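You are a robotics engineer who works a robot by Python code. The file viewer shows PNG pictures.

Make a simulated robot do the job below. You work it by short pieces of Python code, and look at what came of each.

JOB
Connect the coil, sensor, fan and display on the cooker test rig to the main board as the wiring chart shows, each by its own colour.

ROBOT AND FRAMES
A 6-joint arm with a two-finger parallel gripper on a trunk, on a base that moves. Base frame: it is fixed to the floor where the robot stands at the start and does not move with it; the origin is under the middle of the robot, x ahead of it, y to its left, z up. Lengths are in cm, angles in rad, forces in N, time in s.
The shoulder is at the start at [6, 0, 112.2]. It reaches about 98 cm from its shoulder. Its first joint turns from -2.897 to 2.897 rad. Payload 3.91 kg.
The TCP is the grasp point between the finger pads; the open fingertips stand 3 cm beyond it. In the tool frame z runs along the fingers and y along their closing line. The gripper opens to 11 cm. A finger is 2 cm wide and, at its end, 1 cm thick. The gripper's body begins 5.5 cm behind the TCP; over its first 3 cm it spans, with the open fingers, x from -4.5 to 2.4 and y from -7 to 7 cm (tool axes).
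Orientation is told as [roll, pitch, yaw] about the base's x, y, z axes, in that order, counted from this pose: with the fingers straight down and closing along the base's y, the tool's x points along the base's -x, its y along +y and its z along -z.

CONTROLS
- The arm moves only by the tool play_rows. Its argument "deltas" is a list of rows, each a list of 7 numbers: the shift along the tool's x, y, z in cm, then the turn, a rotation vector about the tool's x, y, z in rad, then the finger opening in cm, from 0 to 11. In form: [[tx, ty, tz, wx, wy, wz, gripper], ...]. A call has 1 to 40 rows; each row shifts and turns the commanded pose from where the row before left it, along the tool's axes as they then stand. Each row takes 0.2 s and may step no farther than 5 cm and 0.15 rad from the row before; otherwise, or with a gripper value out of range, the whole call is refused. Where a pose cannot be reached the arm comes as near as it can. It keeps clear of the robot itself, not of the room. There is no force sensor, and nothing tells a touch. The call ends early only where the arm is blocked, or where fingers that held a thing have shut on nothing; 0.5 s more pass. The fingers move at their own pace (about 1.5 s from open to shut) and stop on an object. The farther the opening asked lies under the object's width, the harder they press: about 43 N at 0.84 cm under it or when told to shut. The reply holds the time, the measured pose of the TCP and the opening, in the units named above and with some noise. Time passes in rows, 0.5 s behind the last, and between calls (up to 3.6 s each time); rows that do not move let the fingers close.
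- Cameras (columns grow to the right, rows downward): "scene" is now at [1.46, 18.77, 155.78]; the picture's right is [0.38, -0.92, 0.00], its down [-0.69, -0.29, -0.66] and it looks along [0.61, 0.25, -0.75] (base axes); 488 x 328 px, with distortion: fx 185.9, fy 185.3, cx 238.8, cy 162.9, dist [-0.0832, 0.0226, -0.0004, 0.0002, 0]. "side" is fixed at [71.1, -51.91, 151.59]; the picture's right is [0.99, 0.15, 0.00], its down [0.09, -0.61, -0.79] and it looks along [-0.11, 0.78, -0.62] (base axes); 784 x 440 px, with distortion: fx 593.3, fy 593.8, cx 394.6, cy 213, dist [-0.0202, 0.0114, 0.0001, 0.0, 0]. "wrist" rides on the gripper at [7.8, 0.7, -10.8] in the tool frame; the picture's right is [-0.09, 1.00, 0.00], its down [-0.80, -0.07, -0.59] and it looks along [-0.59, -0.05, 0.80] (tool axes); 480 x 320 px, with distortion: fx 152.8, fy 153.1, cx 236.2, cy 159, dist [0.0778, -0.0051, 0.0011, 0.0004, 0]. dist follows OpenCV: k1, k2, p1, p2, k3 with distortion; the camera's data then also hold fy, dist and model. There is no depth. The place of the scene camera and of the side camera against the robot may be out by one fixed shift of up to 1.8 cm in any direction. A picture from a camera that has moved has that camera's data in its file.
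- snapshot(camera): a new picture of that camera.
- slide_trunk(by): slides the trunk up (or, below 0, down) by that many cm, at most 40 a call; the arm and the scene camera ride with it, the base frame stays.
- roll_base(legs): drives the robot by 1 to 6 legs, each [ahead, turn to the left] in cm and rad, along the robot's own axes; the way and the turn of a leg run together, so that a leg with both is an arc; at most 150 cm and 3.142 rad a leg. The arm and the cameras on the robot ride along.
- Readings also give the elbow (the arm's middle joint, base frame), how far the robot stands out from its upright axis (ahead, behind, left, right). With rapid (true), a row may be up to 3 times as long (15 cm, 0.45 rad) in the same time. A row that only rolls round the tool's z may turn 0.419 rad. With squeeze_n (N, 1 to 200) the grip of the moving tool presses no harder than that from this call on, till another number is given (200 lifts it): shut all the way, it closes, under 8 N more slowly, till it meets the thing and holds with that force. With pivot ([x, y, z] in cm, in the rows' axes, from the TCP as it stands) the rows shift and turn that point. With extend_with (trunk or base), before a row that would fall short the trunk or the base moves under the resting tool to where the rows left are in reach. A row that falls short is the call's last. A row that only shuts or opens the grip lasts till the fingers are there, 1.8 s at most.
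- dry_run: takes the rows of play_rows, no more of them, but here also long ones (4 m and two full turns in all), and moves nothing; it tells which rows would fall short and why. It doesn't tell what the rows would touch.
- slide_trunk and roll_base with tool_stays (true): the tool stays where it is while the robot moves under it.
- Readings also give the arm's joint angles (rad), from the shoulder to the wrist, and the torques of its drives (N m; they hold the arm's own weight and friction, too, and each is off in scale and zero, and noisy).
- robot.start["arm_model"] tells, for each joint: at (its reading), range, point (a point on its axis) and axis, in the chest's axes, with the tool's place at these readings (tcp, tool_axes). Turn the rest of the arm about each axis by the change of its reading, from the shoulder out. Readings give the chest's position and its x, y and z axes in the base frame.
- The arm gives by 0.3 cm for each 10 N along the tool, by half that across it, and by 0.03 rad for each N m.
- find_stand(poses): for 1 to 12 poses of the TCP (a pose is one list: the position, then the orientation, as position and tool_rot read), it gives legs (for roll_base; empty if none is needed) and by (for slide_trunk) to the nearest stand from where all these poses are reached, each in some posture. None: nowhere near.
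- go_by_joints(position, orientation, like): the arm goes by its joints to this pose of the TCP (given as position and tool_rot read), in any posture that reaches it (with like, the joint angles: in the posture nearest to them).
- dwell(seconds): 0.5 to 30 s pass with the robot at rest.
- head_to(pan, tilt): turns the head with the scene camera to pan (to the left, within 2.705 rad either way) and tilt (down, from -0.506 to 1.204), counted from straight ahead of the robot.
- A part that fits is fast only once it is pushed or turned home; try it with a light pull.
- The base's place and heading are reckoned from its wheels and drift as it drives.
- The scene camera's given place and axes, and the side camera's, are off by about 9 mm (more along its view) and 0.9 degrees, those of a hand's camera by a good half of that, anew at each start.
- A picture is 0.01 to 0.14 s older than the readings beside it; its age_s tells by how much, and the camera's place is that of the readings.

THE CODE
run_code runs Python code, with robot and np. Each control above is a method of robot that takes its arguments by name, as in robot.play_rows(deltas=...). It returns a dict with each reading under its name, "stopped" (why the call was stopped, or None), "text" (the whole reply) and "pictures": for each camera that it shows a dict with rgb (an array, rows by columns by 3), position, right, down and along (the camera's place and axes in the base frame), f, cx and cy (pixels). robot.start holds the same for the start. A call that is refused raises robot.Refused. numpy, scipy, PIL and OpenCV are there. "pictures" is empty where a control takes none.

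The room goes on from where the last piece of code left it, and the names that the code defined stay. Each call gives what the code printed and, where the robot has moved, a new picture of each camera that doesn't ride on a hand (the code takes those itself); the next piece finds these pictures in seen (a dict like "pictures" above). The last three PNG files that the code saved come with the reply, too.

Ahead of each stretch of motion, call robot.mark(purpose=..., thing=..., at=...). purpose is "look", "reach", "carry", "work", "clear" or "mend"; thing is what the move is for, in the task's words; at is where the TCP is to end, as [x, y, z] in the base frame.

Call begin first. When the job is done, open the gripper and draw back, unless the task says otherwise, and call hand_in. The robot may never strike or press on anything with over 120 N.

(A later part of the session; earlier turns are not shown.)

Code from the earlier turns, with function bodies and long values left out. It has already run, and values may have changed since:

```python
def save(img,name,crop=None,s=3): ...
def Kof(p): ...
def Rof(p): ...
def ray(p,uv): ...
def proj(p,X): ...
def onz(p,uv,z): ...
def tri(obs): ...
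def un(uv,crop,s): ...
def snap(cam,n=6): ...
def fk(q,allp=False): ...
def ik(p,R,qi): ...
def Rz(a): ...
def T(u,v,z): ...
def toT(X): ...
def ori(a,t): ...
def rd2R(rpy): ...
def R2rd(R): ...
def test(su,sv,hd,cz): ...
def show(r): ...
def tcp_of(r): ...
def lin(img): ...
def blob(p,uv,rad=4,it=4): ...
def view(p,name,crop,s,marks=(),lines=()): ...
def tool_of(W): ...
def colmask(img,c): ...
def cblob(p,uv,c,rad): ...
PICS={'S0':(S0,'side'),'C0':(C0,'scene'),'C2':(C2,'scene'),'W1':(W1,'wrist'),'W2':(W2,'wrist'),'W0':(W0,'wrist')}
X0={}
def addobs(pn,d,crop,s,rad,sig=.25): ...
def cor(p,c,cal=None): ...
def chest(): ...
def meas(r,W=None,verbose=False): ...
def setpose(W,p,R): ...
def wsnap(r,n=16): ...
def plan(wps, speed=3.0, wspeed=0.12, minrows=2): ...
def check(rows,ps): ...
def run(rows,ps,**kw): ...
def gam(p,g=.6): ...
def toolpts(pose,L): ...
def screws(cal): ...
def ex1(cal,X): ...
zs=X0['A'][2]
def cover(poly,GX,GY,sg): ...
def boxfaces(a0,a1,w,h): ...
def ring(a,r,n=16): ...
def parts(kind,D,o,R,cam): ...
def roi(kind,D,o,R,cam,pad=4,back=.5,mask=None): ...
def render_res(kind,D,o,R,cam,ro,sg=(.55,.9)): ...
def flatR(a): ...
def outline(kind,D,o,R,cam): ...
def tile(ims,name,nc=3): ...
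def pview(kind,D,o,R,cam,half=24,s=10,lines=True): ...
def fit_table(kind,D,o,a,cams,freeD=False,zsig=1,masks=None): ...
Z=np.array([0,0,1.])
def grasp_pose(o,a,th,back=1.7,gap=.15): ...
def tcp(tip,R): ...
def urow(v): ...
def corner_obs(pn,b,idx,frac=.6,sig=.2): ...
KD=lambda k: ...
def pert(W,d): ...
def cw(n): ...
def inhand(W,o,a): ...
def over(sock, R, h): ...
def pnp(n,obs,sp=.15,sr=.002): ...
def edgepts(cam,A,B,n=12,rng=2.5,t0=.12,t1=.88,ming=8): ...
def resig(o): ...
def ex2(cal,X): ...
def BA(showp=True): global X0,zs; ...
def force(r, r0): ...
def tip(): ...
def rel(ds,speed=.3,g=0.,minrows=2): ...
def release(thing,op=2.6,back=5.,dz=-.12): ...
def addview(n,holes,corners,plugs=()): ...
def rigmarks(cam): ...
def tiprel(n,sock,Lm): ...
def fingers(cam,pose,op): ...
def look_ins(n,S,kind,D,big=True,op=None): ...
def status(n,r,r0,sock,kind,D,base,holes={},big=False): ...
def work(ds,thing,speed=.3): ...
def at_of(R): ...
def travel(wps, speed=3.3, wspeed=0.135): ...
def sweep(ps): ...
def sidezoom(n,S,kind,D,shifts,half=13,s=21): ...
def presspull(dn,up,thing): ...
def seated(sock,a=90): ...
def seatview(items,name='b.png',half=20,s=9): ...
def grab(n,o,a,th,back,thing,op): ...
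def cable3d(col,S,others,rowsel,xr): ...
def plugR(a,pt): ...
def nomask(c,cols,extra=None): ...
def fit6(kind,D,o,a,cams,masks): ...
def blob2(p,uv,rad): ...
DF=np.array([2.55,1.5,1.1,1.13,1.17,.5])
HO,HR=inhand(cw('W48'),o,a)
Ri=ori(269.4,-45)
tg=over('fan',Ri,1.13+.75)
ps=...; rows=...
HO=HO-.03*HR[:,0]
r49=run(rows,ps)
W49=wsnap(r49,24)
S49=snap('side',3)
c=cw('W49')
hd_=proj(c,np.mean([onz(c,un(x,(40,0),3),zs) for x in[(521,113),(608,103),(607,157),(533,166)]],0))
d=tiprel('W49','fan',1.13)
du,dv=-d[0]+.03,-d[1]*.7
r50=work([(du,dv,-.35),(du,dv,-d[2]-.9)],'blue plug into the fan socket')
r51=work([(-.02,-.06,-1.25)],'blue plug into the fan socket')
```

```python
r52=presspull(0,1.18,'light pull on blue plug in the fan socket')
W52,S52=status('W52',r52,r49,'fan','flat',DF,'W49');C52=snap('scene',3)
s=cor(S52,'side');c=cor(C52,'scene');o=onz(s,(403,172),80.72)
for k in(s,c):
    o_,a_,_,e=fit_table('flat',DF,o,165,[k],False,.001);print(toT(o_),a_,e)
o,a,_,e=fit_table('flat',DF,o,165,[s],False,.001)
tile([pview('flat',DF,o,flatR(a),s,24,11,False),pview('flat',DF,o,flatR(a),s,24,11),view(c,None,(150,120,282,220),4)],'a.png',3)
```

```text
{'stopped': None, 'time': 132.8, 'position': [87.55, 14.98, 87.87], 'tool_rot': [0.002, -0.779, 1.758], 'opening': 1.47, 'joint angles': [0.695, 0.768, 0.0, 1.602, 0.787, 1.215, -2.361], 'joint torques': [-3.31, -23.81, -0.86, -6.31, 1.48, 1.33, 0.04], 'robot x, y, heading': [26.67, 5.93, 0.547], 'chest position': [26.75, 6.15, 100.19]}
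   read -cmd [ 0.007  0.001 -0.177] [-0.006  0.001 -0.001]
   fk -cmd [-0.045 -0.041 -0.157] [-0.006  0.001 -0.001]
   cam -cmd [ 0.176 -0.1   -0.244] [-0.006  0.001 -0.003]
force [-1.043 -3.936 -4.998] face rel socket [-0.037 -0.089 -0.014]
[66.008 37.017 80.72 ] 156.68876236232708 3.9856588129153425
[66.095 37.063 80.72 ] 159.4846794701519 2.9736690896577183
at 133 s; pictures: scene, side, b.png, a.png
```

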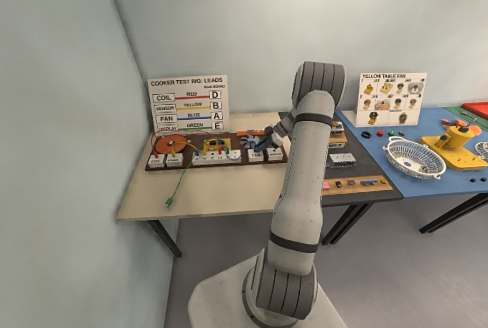

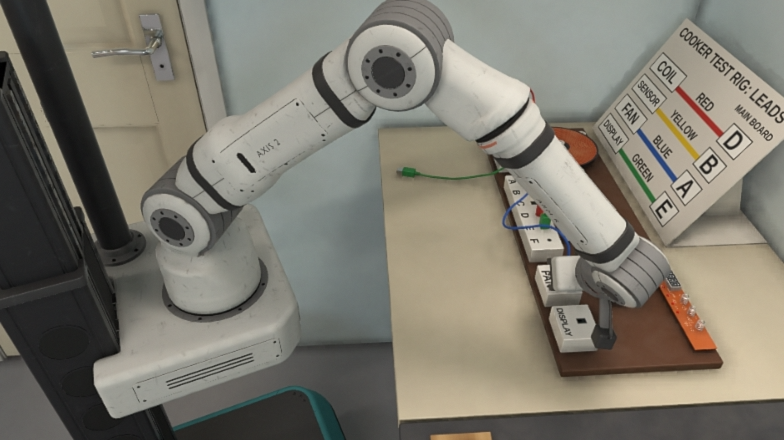

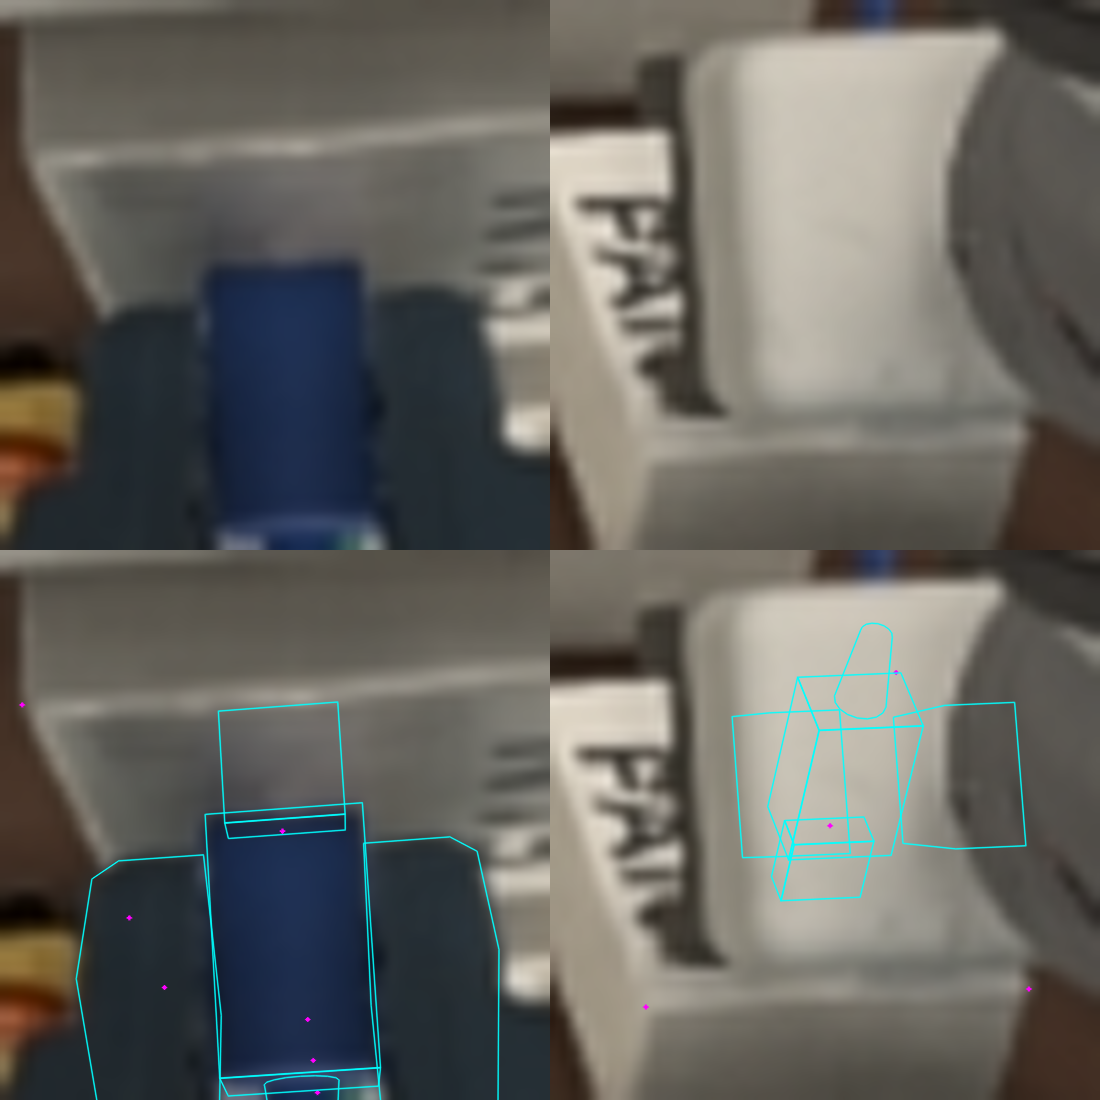

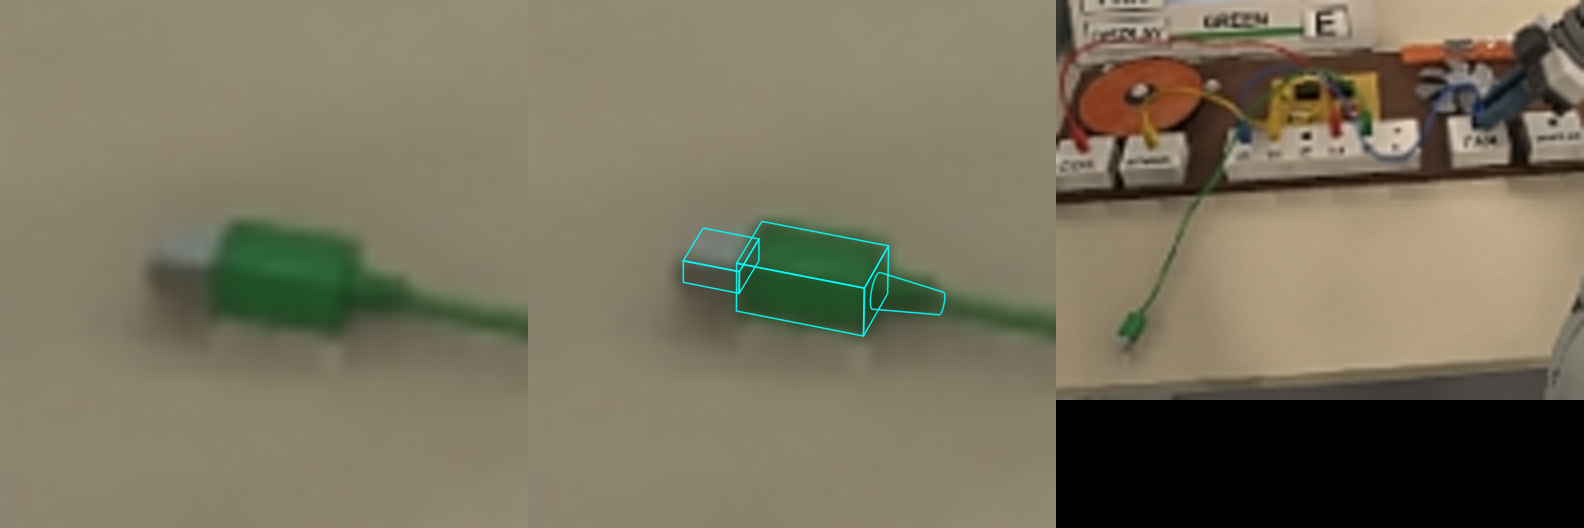

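```python
r53=release('blue plug in the fan socket',2.6,5.5,-.15)
W53=wsnap(r53,16);S53=snap('side',3);C53=snap('scene',3);PICS['W53']=(W53,'wrist')
for nm,a1,a2 in[('box top front',(330,399),(222,472)),('box top back',(321,514),(219,610)),('sample corner',(262,493),(126,599)),('sample front',(283,435),(172,515)),('box foot',(367,458),(291,531))]:
    X,e=tri([(cw('W1'),un(a1,(0,0),3)),(cw('W2'),un(a2,(0,0),3))]);print(nm,toT(X),e)
view(W53,'a.png',(100,20,400,220),4);view(C53,'b.png',(140,110,380,215),6)
o,a=T(66.05,37.05,80.72),157.5
g,Rg=grasp_pose(o.copy(),a,47,1.75)
rows,ps=travel([(T(80,0,95),245,-22,2.8),(T(70,24,92),190,15,3.),(g+T(0,-2,5.5),a+8,39,3.),(g+2.5*Z,a,47,3.)],3.5,.125);check(rows,ps);sweep(ps)
```

```text
{'stopped': None, 'time': 134.6, 'position': [88.41, 11.26, 91.79], 'tool_rot': [0.002, -0.785, 1.757], 'opening': 2.6, 'joint angles': [0.756, 0.74, 0.0, 1.532, 0.74, 1.319, -2.325], 'joint torques': [-0.49, -20.12, -0.54, -5.65, 0.41, 0.48, 0.08], 'robot x, y, heading': [26.67, 5.93, 0.547], 'chest position': [26.71, 6.17, 100.23]}
   read -cmd [0.151 0.073 0.004] [-0.     0.001 -0.002]
   fk -cmd [ 0.055  0.005 -0.067] [-0.    -0.    -0.003]
   cam -cmd [ 0.221 -0.021 -0.05 ] [ 0.001 -0.001 -0.004]
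box top front [ 91.477 -31.143  85.104] [0.0, 0.0]
box top back [103.863 -32.108  88.499] [0.0, 0.0]
sample corner [ 99.369 -34.327  91.176] [0.05, 0.05]
sample front [ 97.626 -36.454  84.583] [0.13, 0.13]
box foot [101.352 -31.337  81.345] [0.09, 0.09]
rows 24 max dq [0.1  0.1  0.   0.11 0.11 0.1  0.27] min [-0.18  0.15  0.    1.53 -0.01  0.75 -2.33] max [0.76 0.78 0.   2.13 0.74 1.32 0.53]
every row is in reach
hand sweep min [ 62.303 -27.074  82.753] max [ 94.353  39.957 121.682]
at 135 s; pictures: scene, side, a.png, b.png
```

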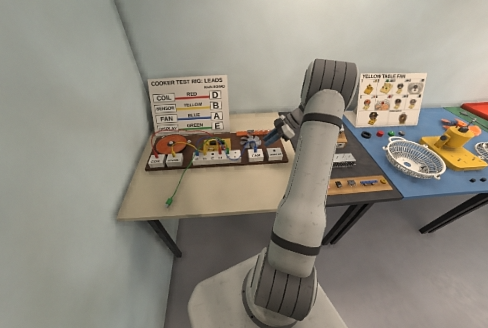

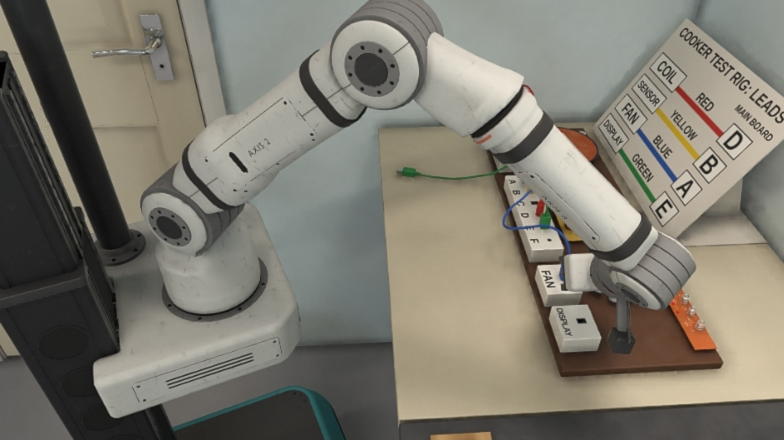

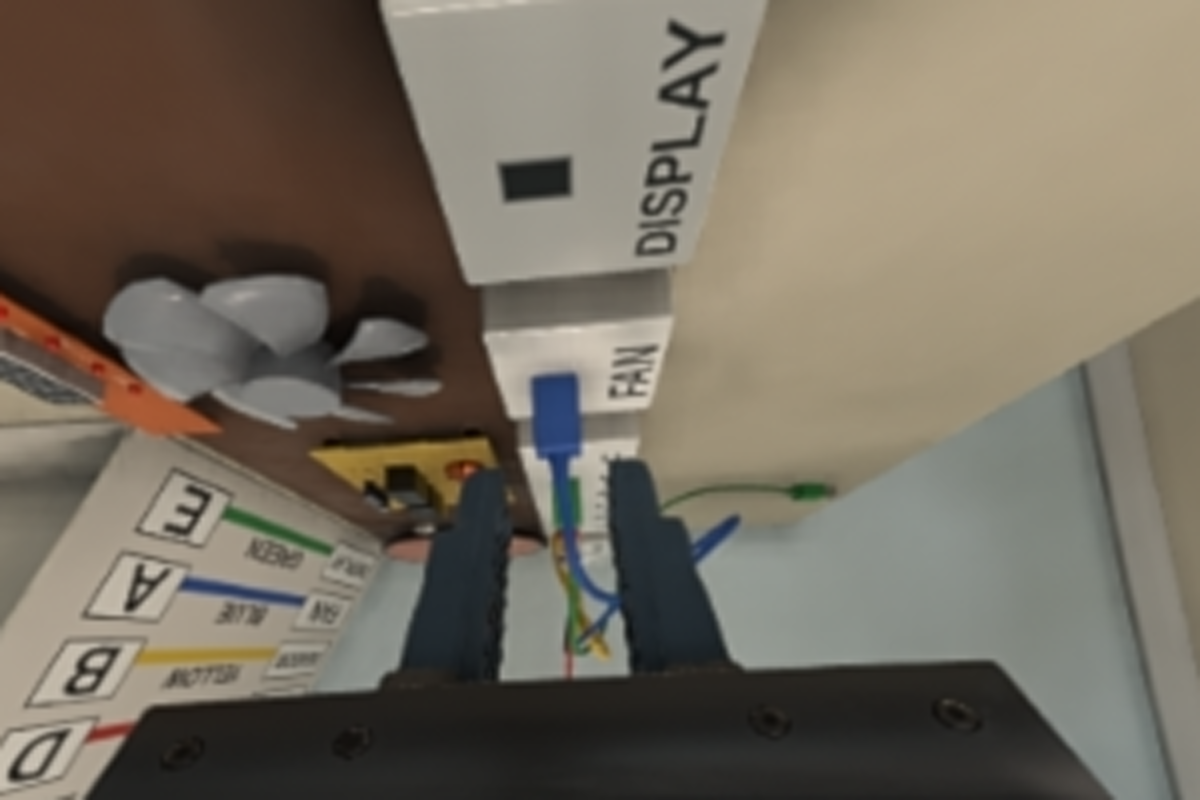

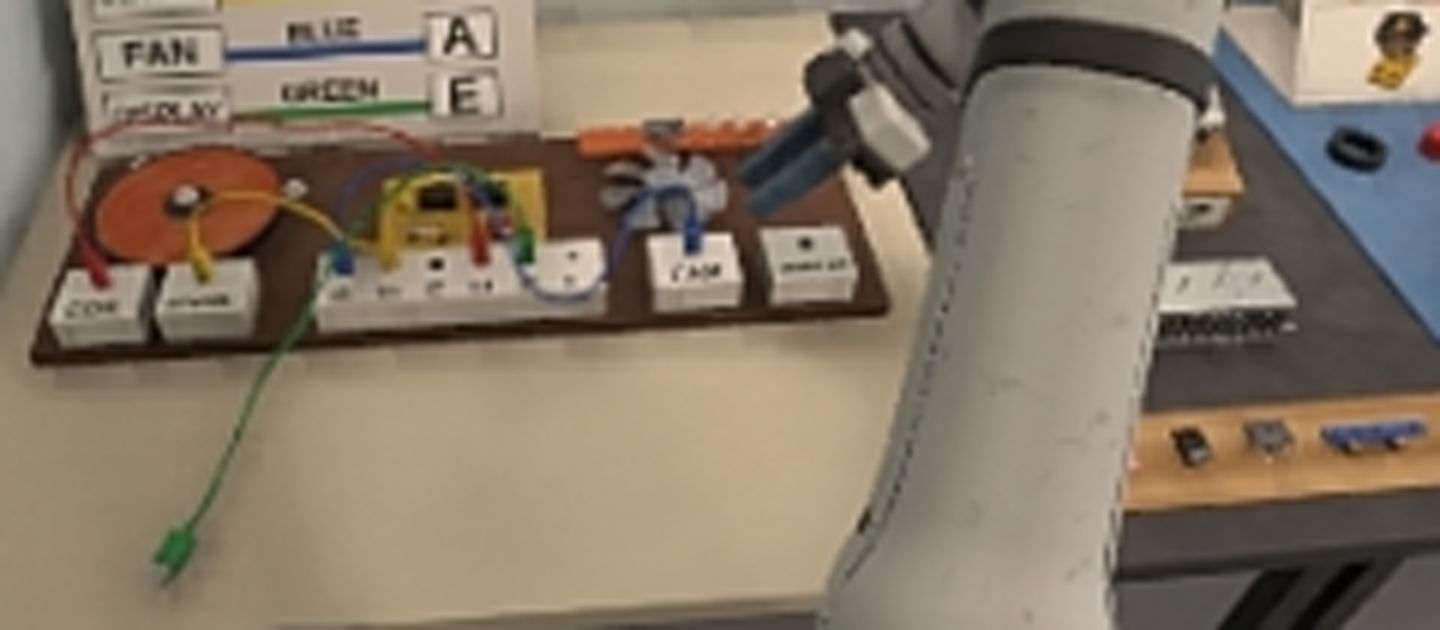

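```python
robot.mark(purpose='reach',thing='green lead, free plug',at=tcp(g,Rg))
r54=run(rows,ps)
W54=wsnap(r54);S54=snap('side',3);PICS['W54']=(W54,'wrist');s=cor(S54,'side')
o,a,_,e=fit_table('flat',DF,o,a,[cw('W54')],False,.001);print(toT(o),a,e)
o6,a6,pt=fit6('flat',DF,o,a,[cw('W54'),s],[None,None]);print(toT(o6),a6,pt)
tile([pview('flat',DF,o,flatR(a),k,28,10,l) for l in(False,True) for k in(cw('W54'),s)],'a.png',2)
```

```text
{'stopped': None, 'time': 139.8, 'position': [60.53, 48.89, 85.49], 'tool_rot': [-0.002, 0.815, -0.195], 'opening': 2.89, 'joint angles': [-0.154, 0.773, 0.0, 1.695, 0.628, 1.314, 0.529], 'joint torques': [-0.2, -20.4, -0.1, -4.0, 0.35, 0.53, -0.01], 'robot x, y, heading': [26.67, 5.93, 0.547], 'chest position': [26.71, 6.18, 100.23]}
   read -cmd [-0.059  0.101 -0.041] [-0.003 -0.004 -0.001]
   fk -cmd [-0.152  0.096  0.034] [-0.003 -0.006 -0.002]
   cam -cmd [0.026 0.063 0.002] [-0.004 -0.005 -0.001]
[65.965 37.02  80.72 ] 160.72637498282788 2.4514247066229236
[66.095 37.    81.232] 159.80160389453636 -9.075594419378016
at 140 s; pictures: scene, side, a.png
```

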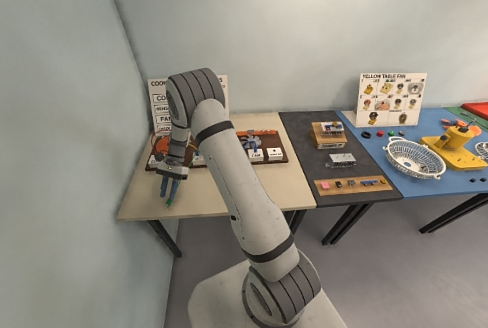

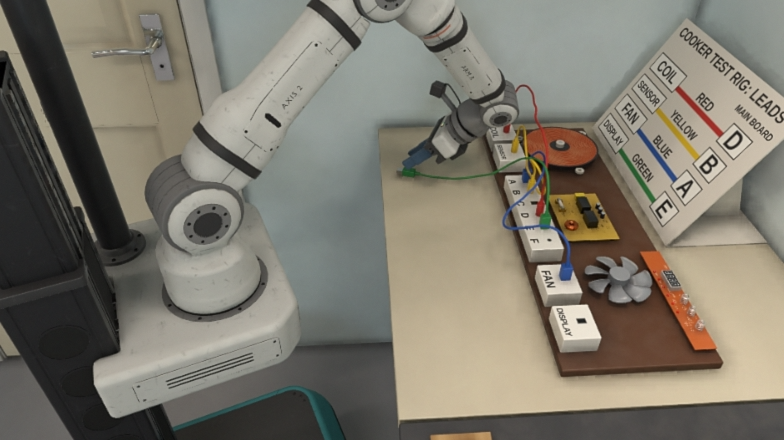

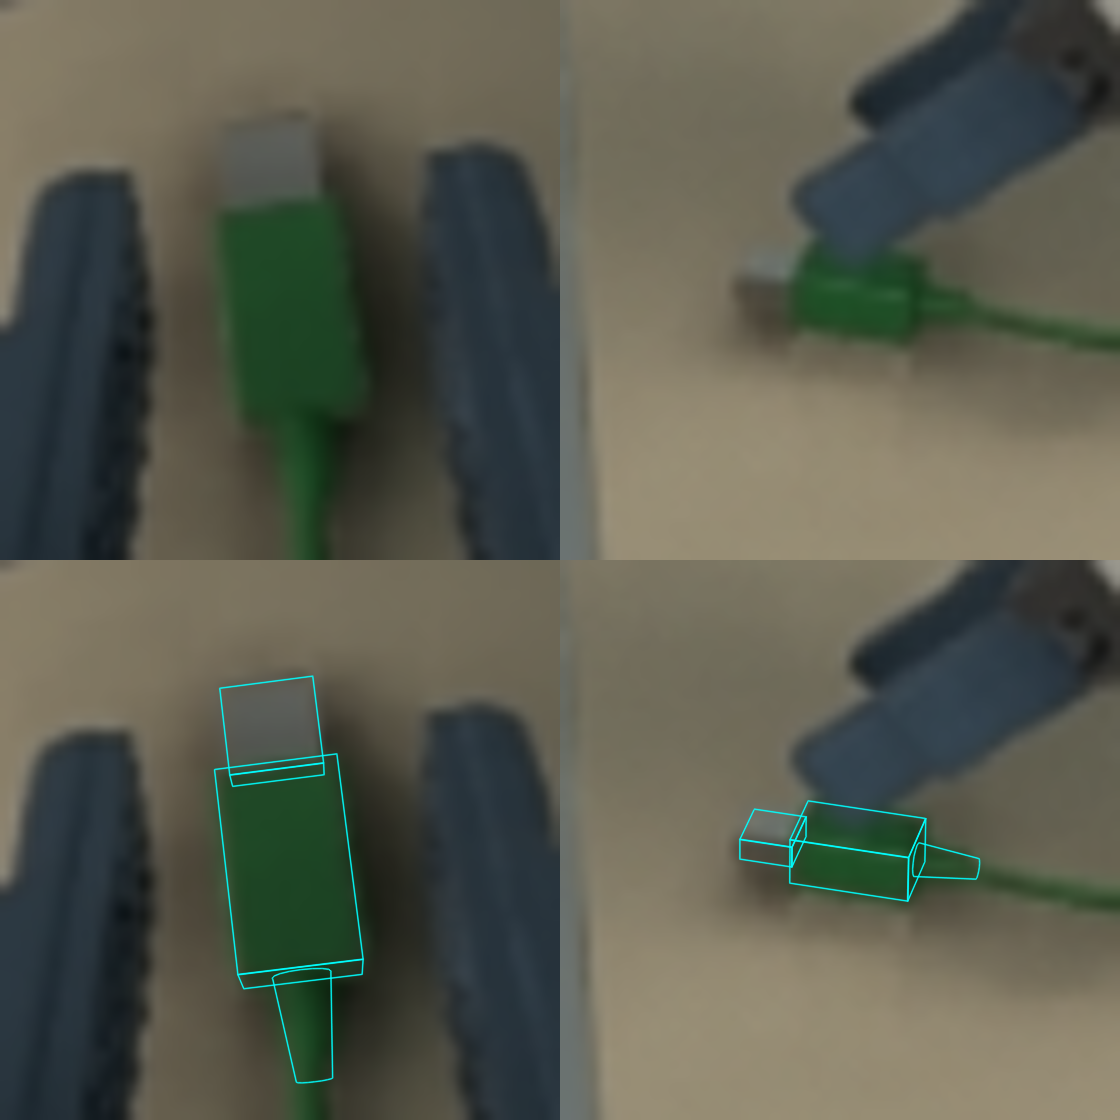

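```python
a=160.2
r55=grab('W54',o,a,47,1.78,'green lead, free plug',3.)
W55=wsnap(r55);S55=snap('side',3);PICS['W55']=(W55,'wrist')
HO,HR=inhand(cw('W55'),o,a);print(HO)
look_ins('W55',S55,'flat',DF,False)
Ri=ori(269.4,-43);tg=over('disp',Ri,1.13+.75)
rows,ps=travel([(T(67,29,88),172,36,0),(T(69,4,93),218,12,0),(T(80,-10.5,92.5),255,-22,0),(tg+T(-.6,-.4,1.8),268.5,-39,0),(tg,269.4,-43,0)],3.,.11);check(rows,ps);sweep(ps)
```

```text
off [-0.03   0.05  -0.009]
{'stopped': None, 'time': 141.6, 'position': [60.65, 48.94, 83.01], 'tool_rot': [-0.003, 0.821, -0.145], 'opening': 1.47, 'joint angles': [-0.161, 0.836, 0.0, 1.658, 0.604, 1.314, 0.49], 'joint torques': [-0.61, -20.43, -0.89, -4.5, 0.3, 0.6, 0.02], 'robot x, y, heading': [26.67, 5.93, 0.547], 'chest position': [26.71, 6.17, 100.23]}
   read -cmd [0.039 0.071 0.   ] [-0.002  0.001  0.003]
   fk -cmd [ 0.032  0.095 -0.011] [-0.001 -0.001  0.004]
   cam -cmd [0.232 0.107 0.086] [-0.003  0.     0.003]
[0.652 0.    4.091]
rows 28 max dq [0.09 0.1  0.   0.12 0.1  0.09 0.23] min [-0.16  0.14  0.    1.46 -0.13  0.8  -2.35] max [0.82 0.84 0.   2.19 0.68 1.34 0.49]
every row is in reach
hand sweep min [ 61.575 -32.177  80.764] max [ 94.999  39.883 119.786]
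at 142 s; pictures: scene, side, b.png
```

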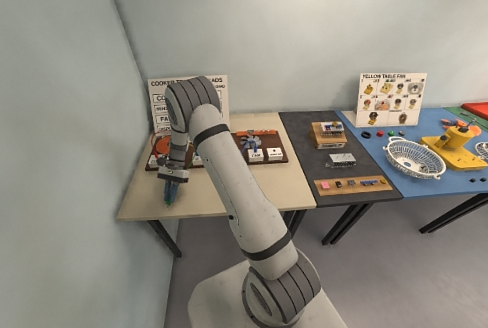

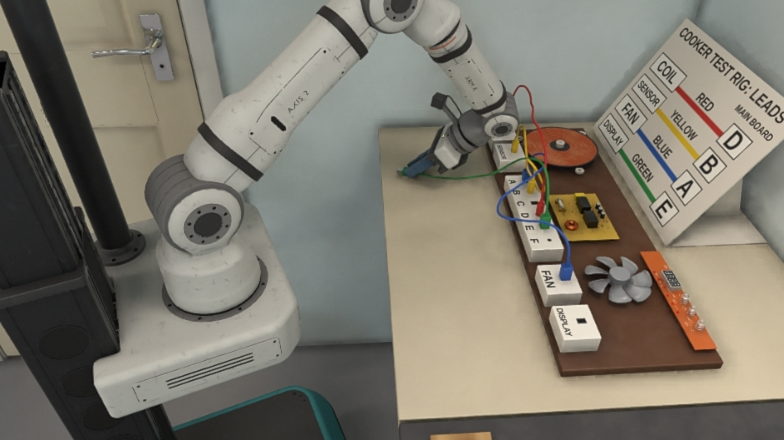

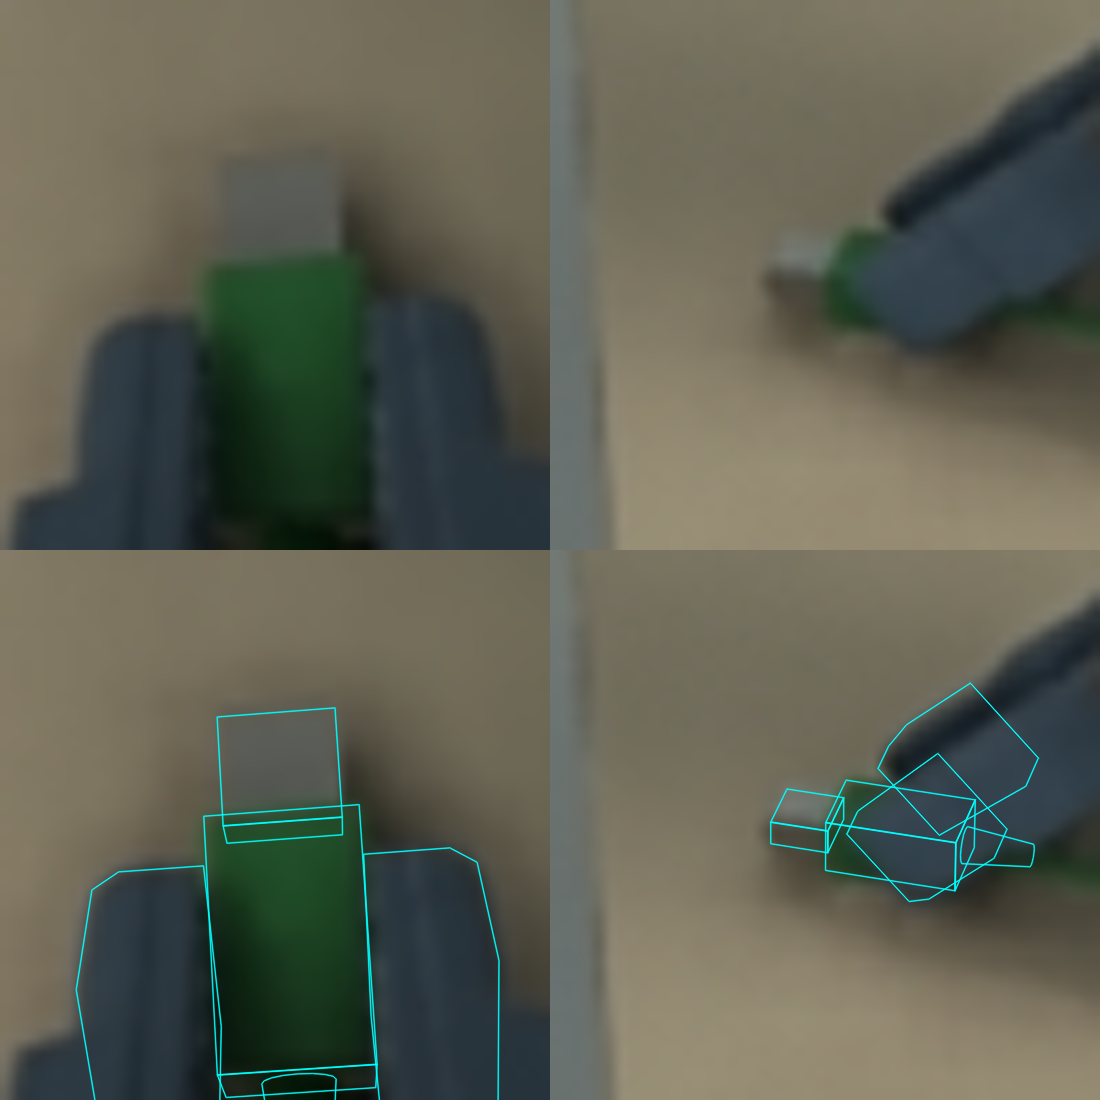

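```python
HO=HO+.03*HR[:,0];HO[1]=.02
robot.mark(purpose='carry',thing='green lead, plug for the display',at=tcp(tg,Ri))
r56=run(rows,ps)
W56=wsnap(r56,24);S56=snap('side',3);PICS['W56']=(W56,'wrist')
look_ins('W56',S56,'flat',DF,False);d=tiprel('W56','disp',1.13)
view(W56,'a.png',(190,80,330,200),8,marks=rigmarks(cw('W56')))
```

```text
{'stopped': None, 'time': 147.6, 'position': [89.15, 6.13, 89.96], 'tool_rot': [-0.005, -0.752, 1.767], 'opening': 1.47, 'joint angles': [0.824, 0.799, 0.0, 1.457, 0.677, 1.344, -2.356], 'joint torques': [-0.73, -21.38, -0.84, -5.96, 0.46, 0.4, -0.01], 'robot x, y, heading': [26.67, 5.93, 0.547], 'chest position': [26.73, 6.16, 100.23]}
   read -cmd [-0.037  0.035  0.051] [ 0.001 -0.004  0.003]
   fk -cmd [0.009 0.075 0.03 ] [ 0.001 -0.003  0.004]
   cam -cmd [0.153 0.137 0.094] [ 0.002 -0.005  0.001]
tip rel socket [0.034 0.089 0.782] axis [ 0.004  0.001 -1.   ]
at 148 s; pictures: scene, side, b.png, a.png
```

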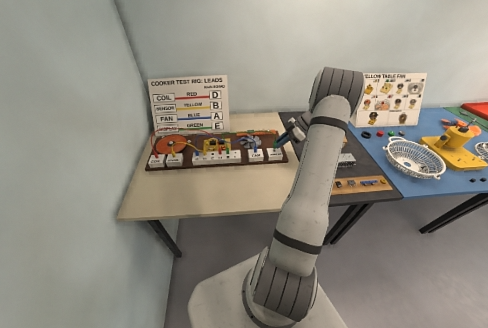

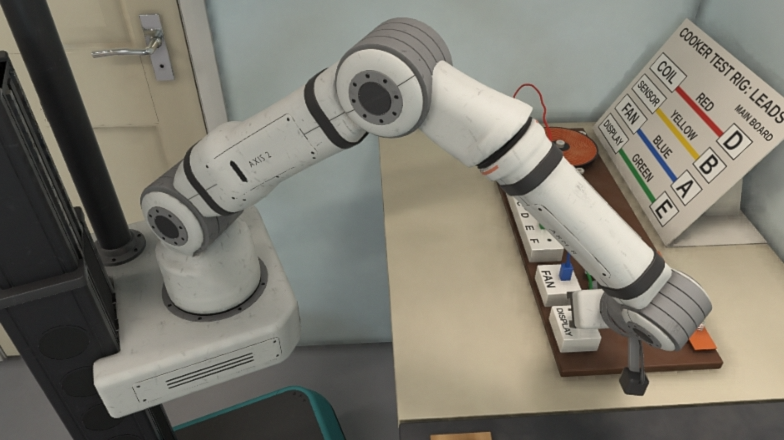

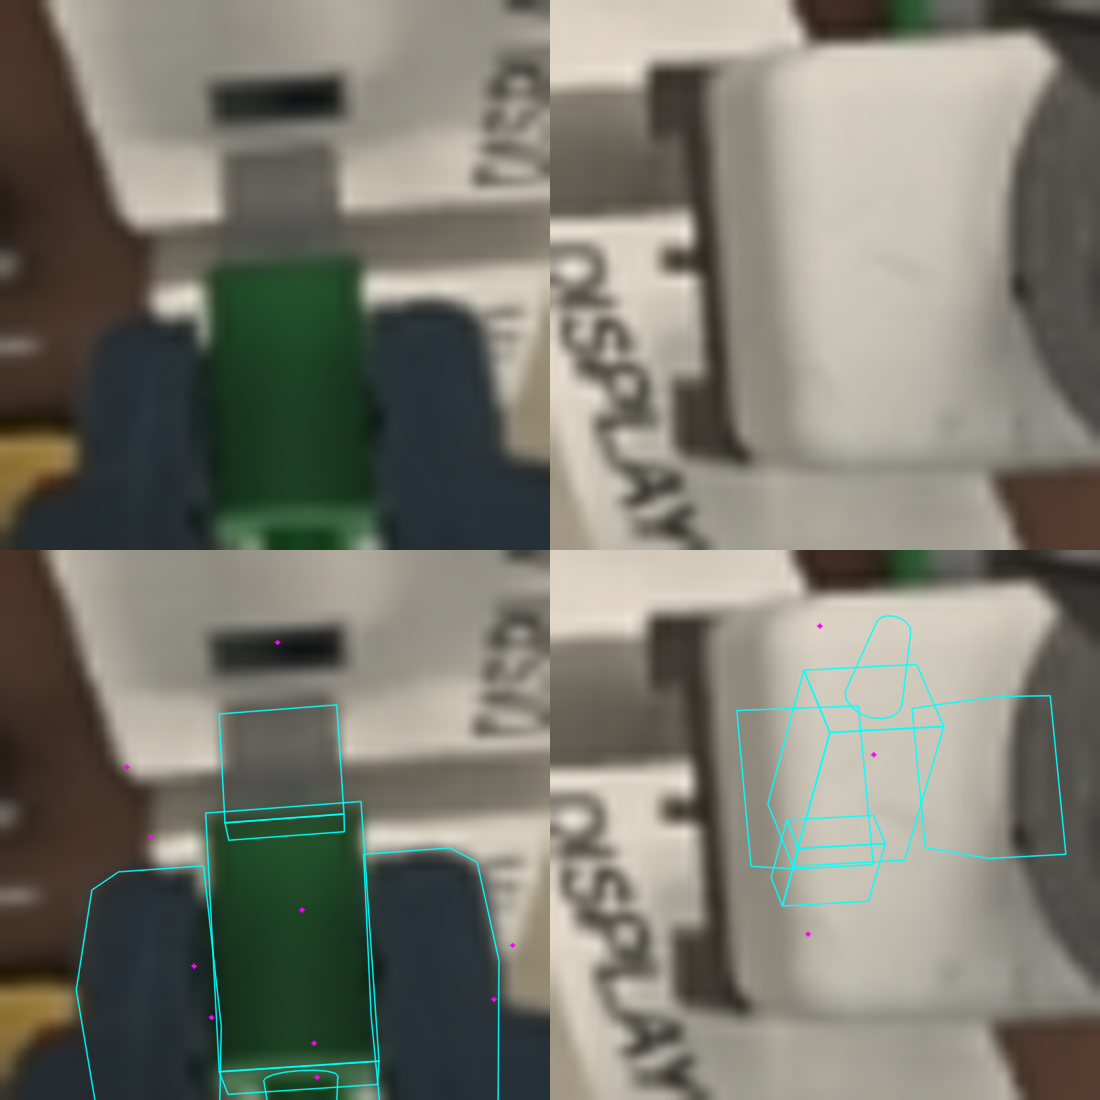

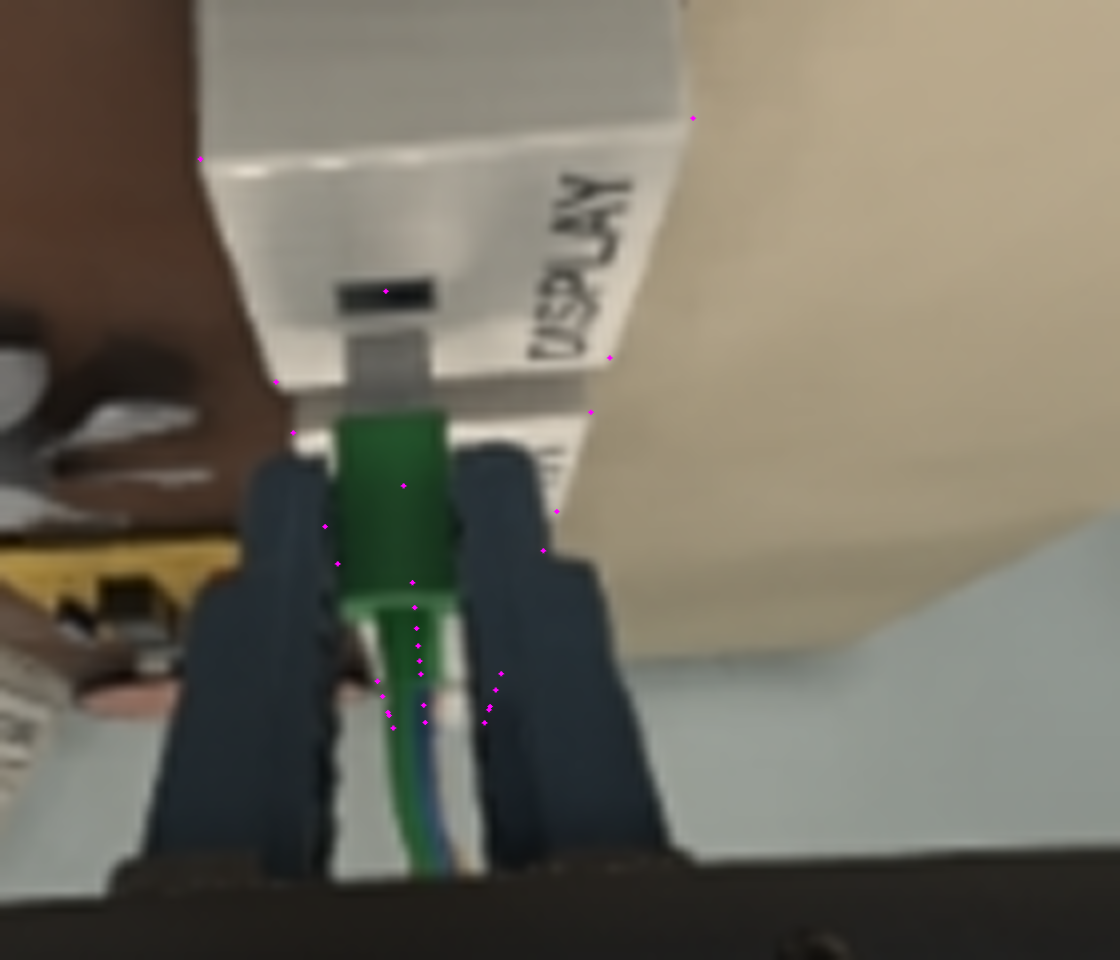

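```python
c=cw('W56')
pnp('W56',[('disp',blob2(W56,proj(c,X0['disp'])+[0,.6],(9,4)),.2)]+[(k,un(x,(190,80),8),.6) for k,x in dict(topdisp1=(277,392),topdisp0=(608,367),topdisp2=(200,166),topdisp3=(691,124)).items()],.08,.0012)
d=tiprel('W56','disp',1.13)
assert np.abs(d[:2]).max()<.3
du,dv=-d[0],-d[1]*.7-.04
r57=work([(du,dv,-.35),(du,dv,-d[2]-.9)],'green plug into the display socket')
W57,S57=status('W57',r57,r56,'disp','flat',DF,'W56')
```

```text
pnp [-0.003 -0.029 -0.077] [-0.  0. -0.] sd [0.022 0.065 0.038] [('disp', [-0.04, 0.01]), ('topdisp1', [-0.14, -0.67]), ('topdisp0', [0.16, -0.54]), ('topdisp2', [0.06, 0.05]), ('topdisp3', [0.17, 0.23])]
tip rel socket [0.03  0.059 0.705] axis [ 0.004  0.001 -1.   ]
{'stopped': None, 'time': 149.5, 'position': [89.18, 6.06, 88.61], 'tool_rot': [-0.01, -0.754, 1.771], 'opening': 1.47, 'joint angles': [0.827, 0.819, 0.0, 1.461, 0.684, 1.325, -2.375], 'joint torques': [0.27, -17.77, -0.54, -3.71, -0.53, 0.1, 0.04], 'robot x, y, heading': [26.67, 5.93, 0.547], 'chest position': [26.72, 6.16, 100.24]}
   read -cmd [0.008 0.041 0.305] [ 0.003 -0.007  0.004]
   fk -cmd [0.046 0.02  0.294] [ 0.003 -0.007  0.001]
   cam -cmd [0.101 0.096 0.175] [ 0.003 -0.009  0.002]
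force [2.288 0.307 5.63 ] face rel socket [ 0.019 -0.046  0.435]
at 149 s; pictures: scene, side, b.png
```

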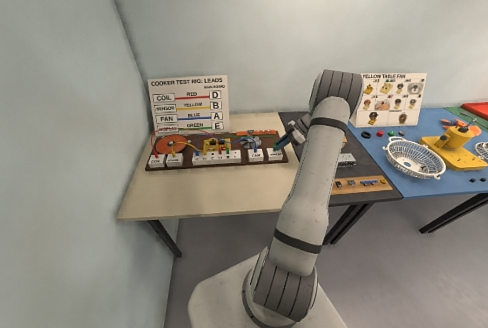

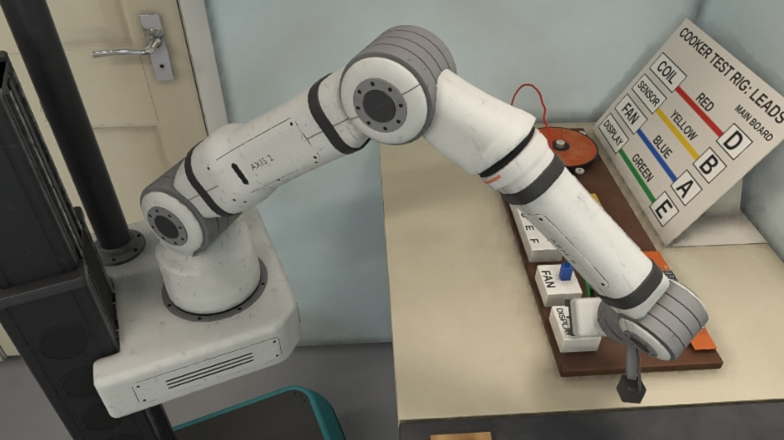

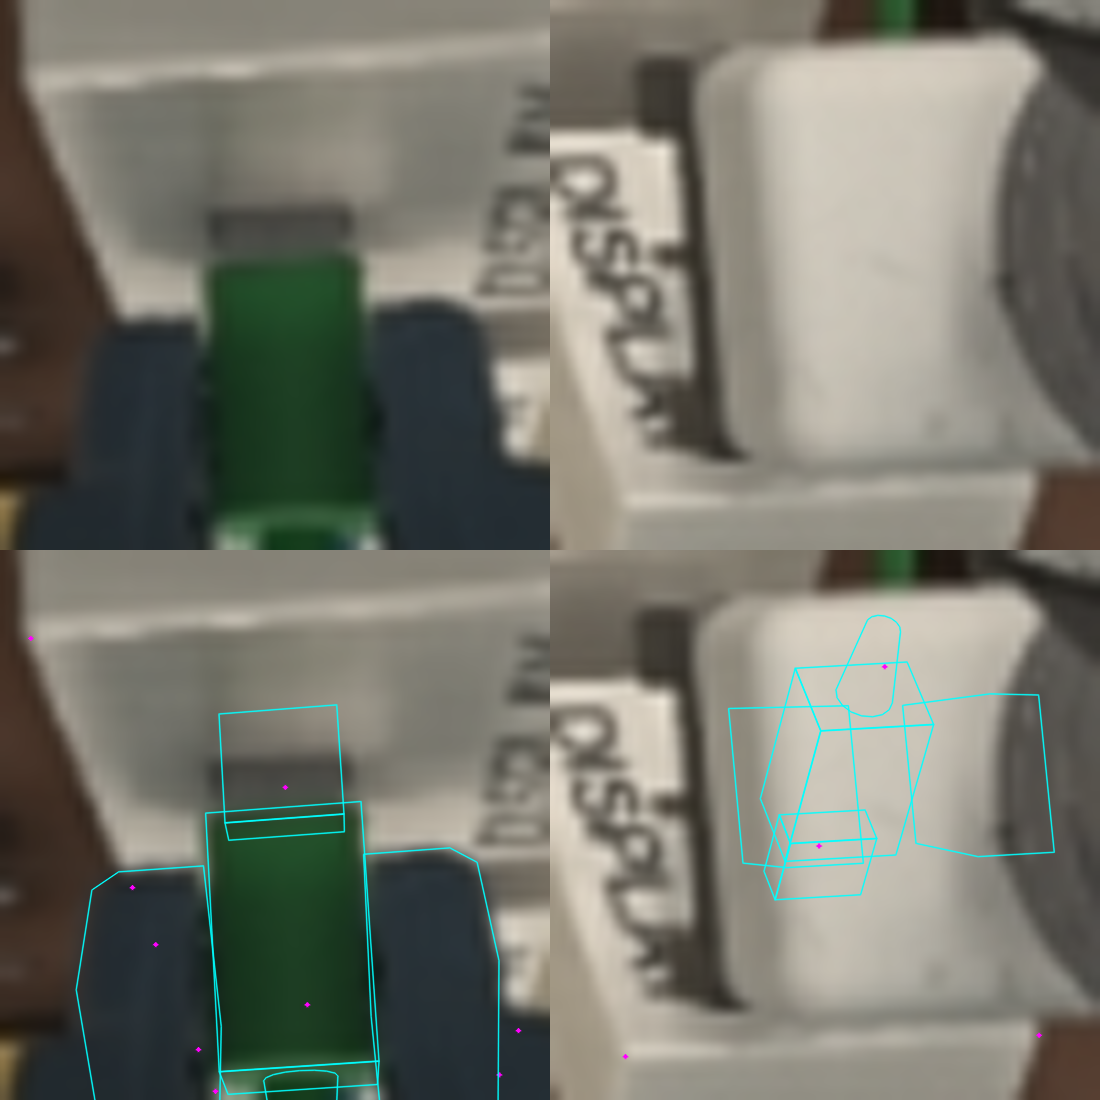

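```python
r58=work([(.02,0,-1.25)],'green plug into the display socket')
W58,S58=status('W58',r58,r56,'disp','flat',DF,'W56')
```

```text
{'stopped': None, 'time': 150.8, 'position': [89.28, 5.99, 88.08], 'tool_rot': [-0.013, -0.765, 1.771], 'opening': 1.47, 'joint angles': [0.829, 0.836, 0.0, 1.454, 0.691, 1.326, -2.386], 'joint torques': [-0.42, -10.7, -0.8, -2.19, -1.34, -1.55, -0.01], 'robot x, y, heading': [26.67, 5.93, 0.547], 'chest position': [26.6, 6.2, 100.24]}
   read -cmd [ 0.072 -0.047  1.025] [ 0.014 -0.01   0.002]
   fk -cmd [ 0.126 -0.034  0.837] [ 0.013 -0.007  0.003]
   cam -cmd [0.297 0.004 0.967] [ 0.013 -0.01   0.002]
force [-0.056 -0.653 17.569] face rel socket [ 0.157 -0.09  -0.107]
at 151 s; pictures: scene, side, b.png
```

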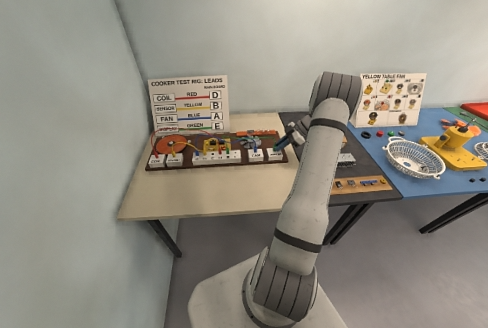

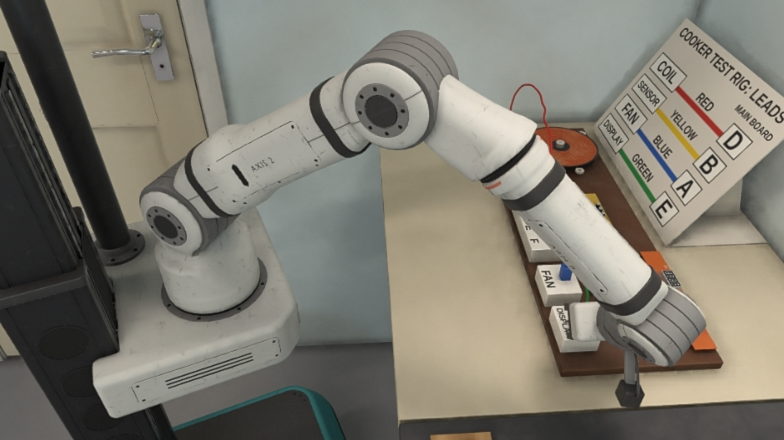

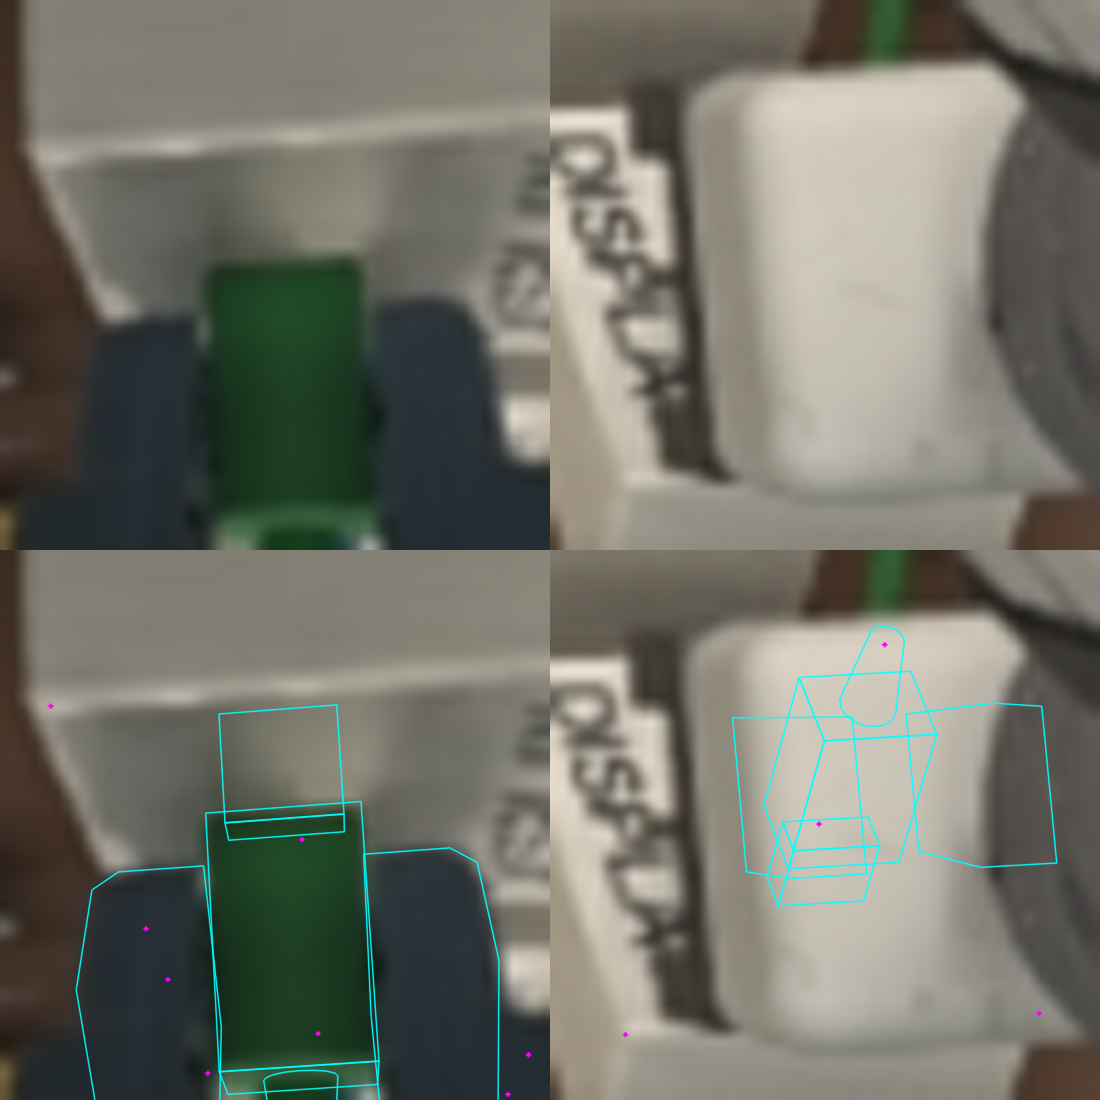

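```python
r59=presspull(0,1.17,'light pull on green plug in the display socket')
W59,S59=status('W59',r59,r56,'disp','flat',DF,'W56')
```

```text
{'stopped': None, 'time': 151.6, 'position': [89.31, 6.06, 88.15], 'tool_rot': [-0.003, -0.75, 1.764], 'opening': 1.47, 'joint angles': [0.826, 0.826, 0.0, 1.461, 0.679, 1.319, -2.375], 'joint torques': [-1.04, -24.57, -0.65, -6.78, 0.89, 0.82, 0.12], 'robot x, y, heading': [26.67, 5.93, 0.547], 'chest position': [26.8, 6.27, 100.13]}
   read -cmd [ 0.116  0.016 -0.075] [-0.001 -0.002  0.002]
   fk -cmd [-0.021 -0.    -0.126] [-0.001 -0.002  0.003]
   cam -cmd [ 0.278 -0.018 -0.168] [ 0.001 -0.002  0.003]
force [-0.06   0.286 -4.485] face rel socket [ 0.092 -0.113 -0.035]
at 152 s; pictures: scene, side, b.png
```

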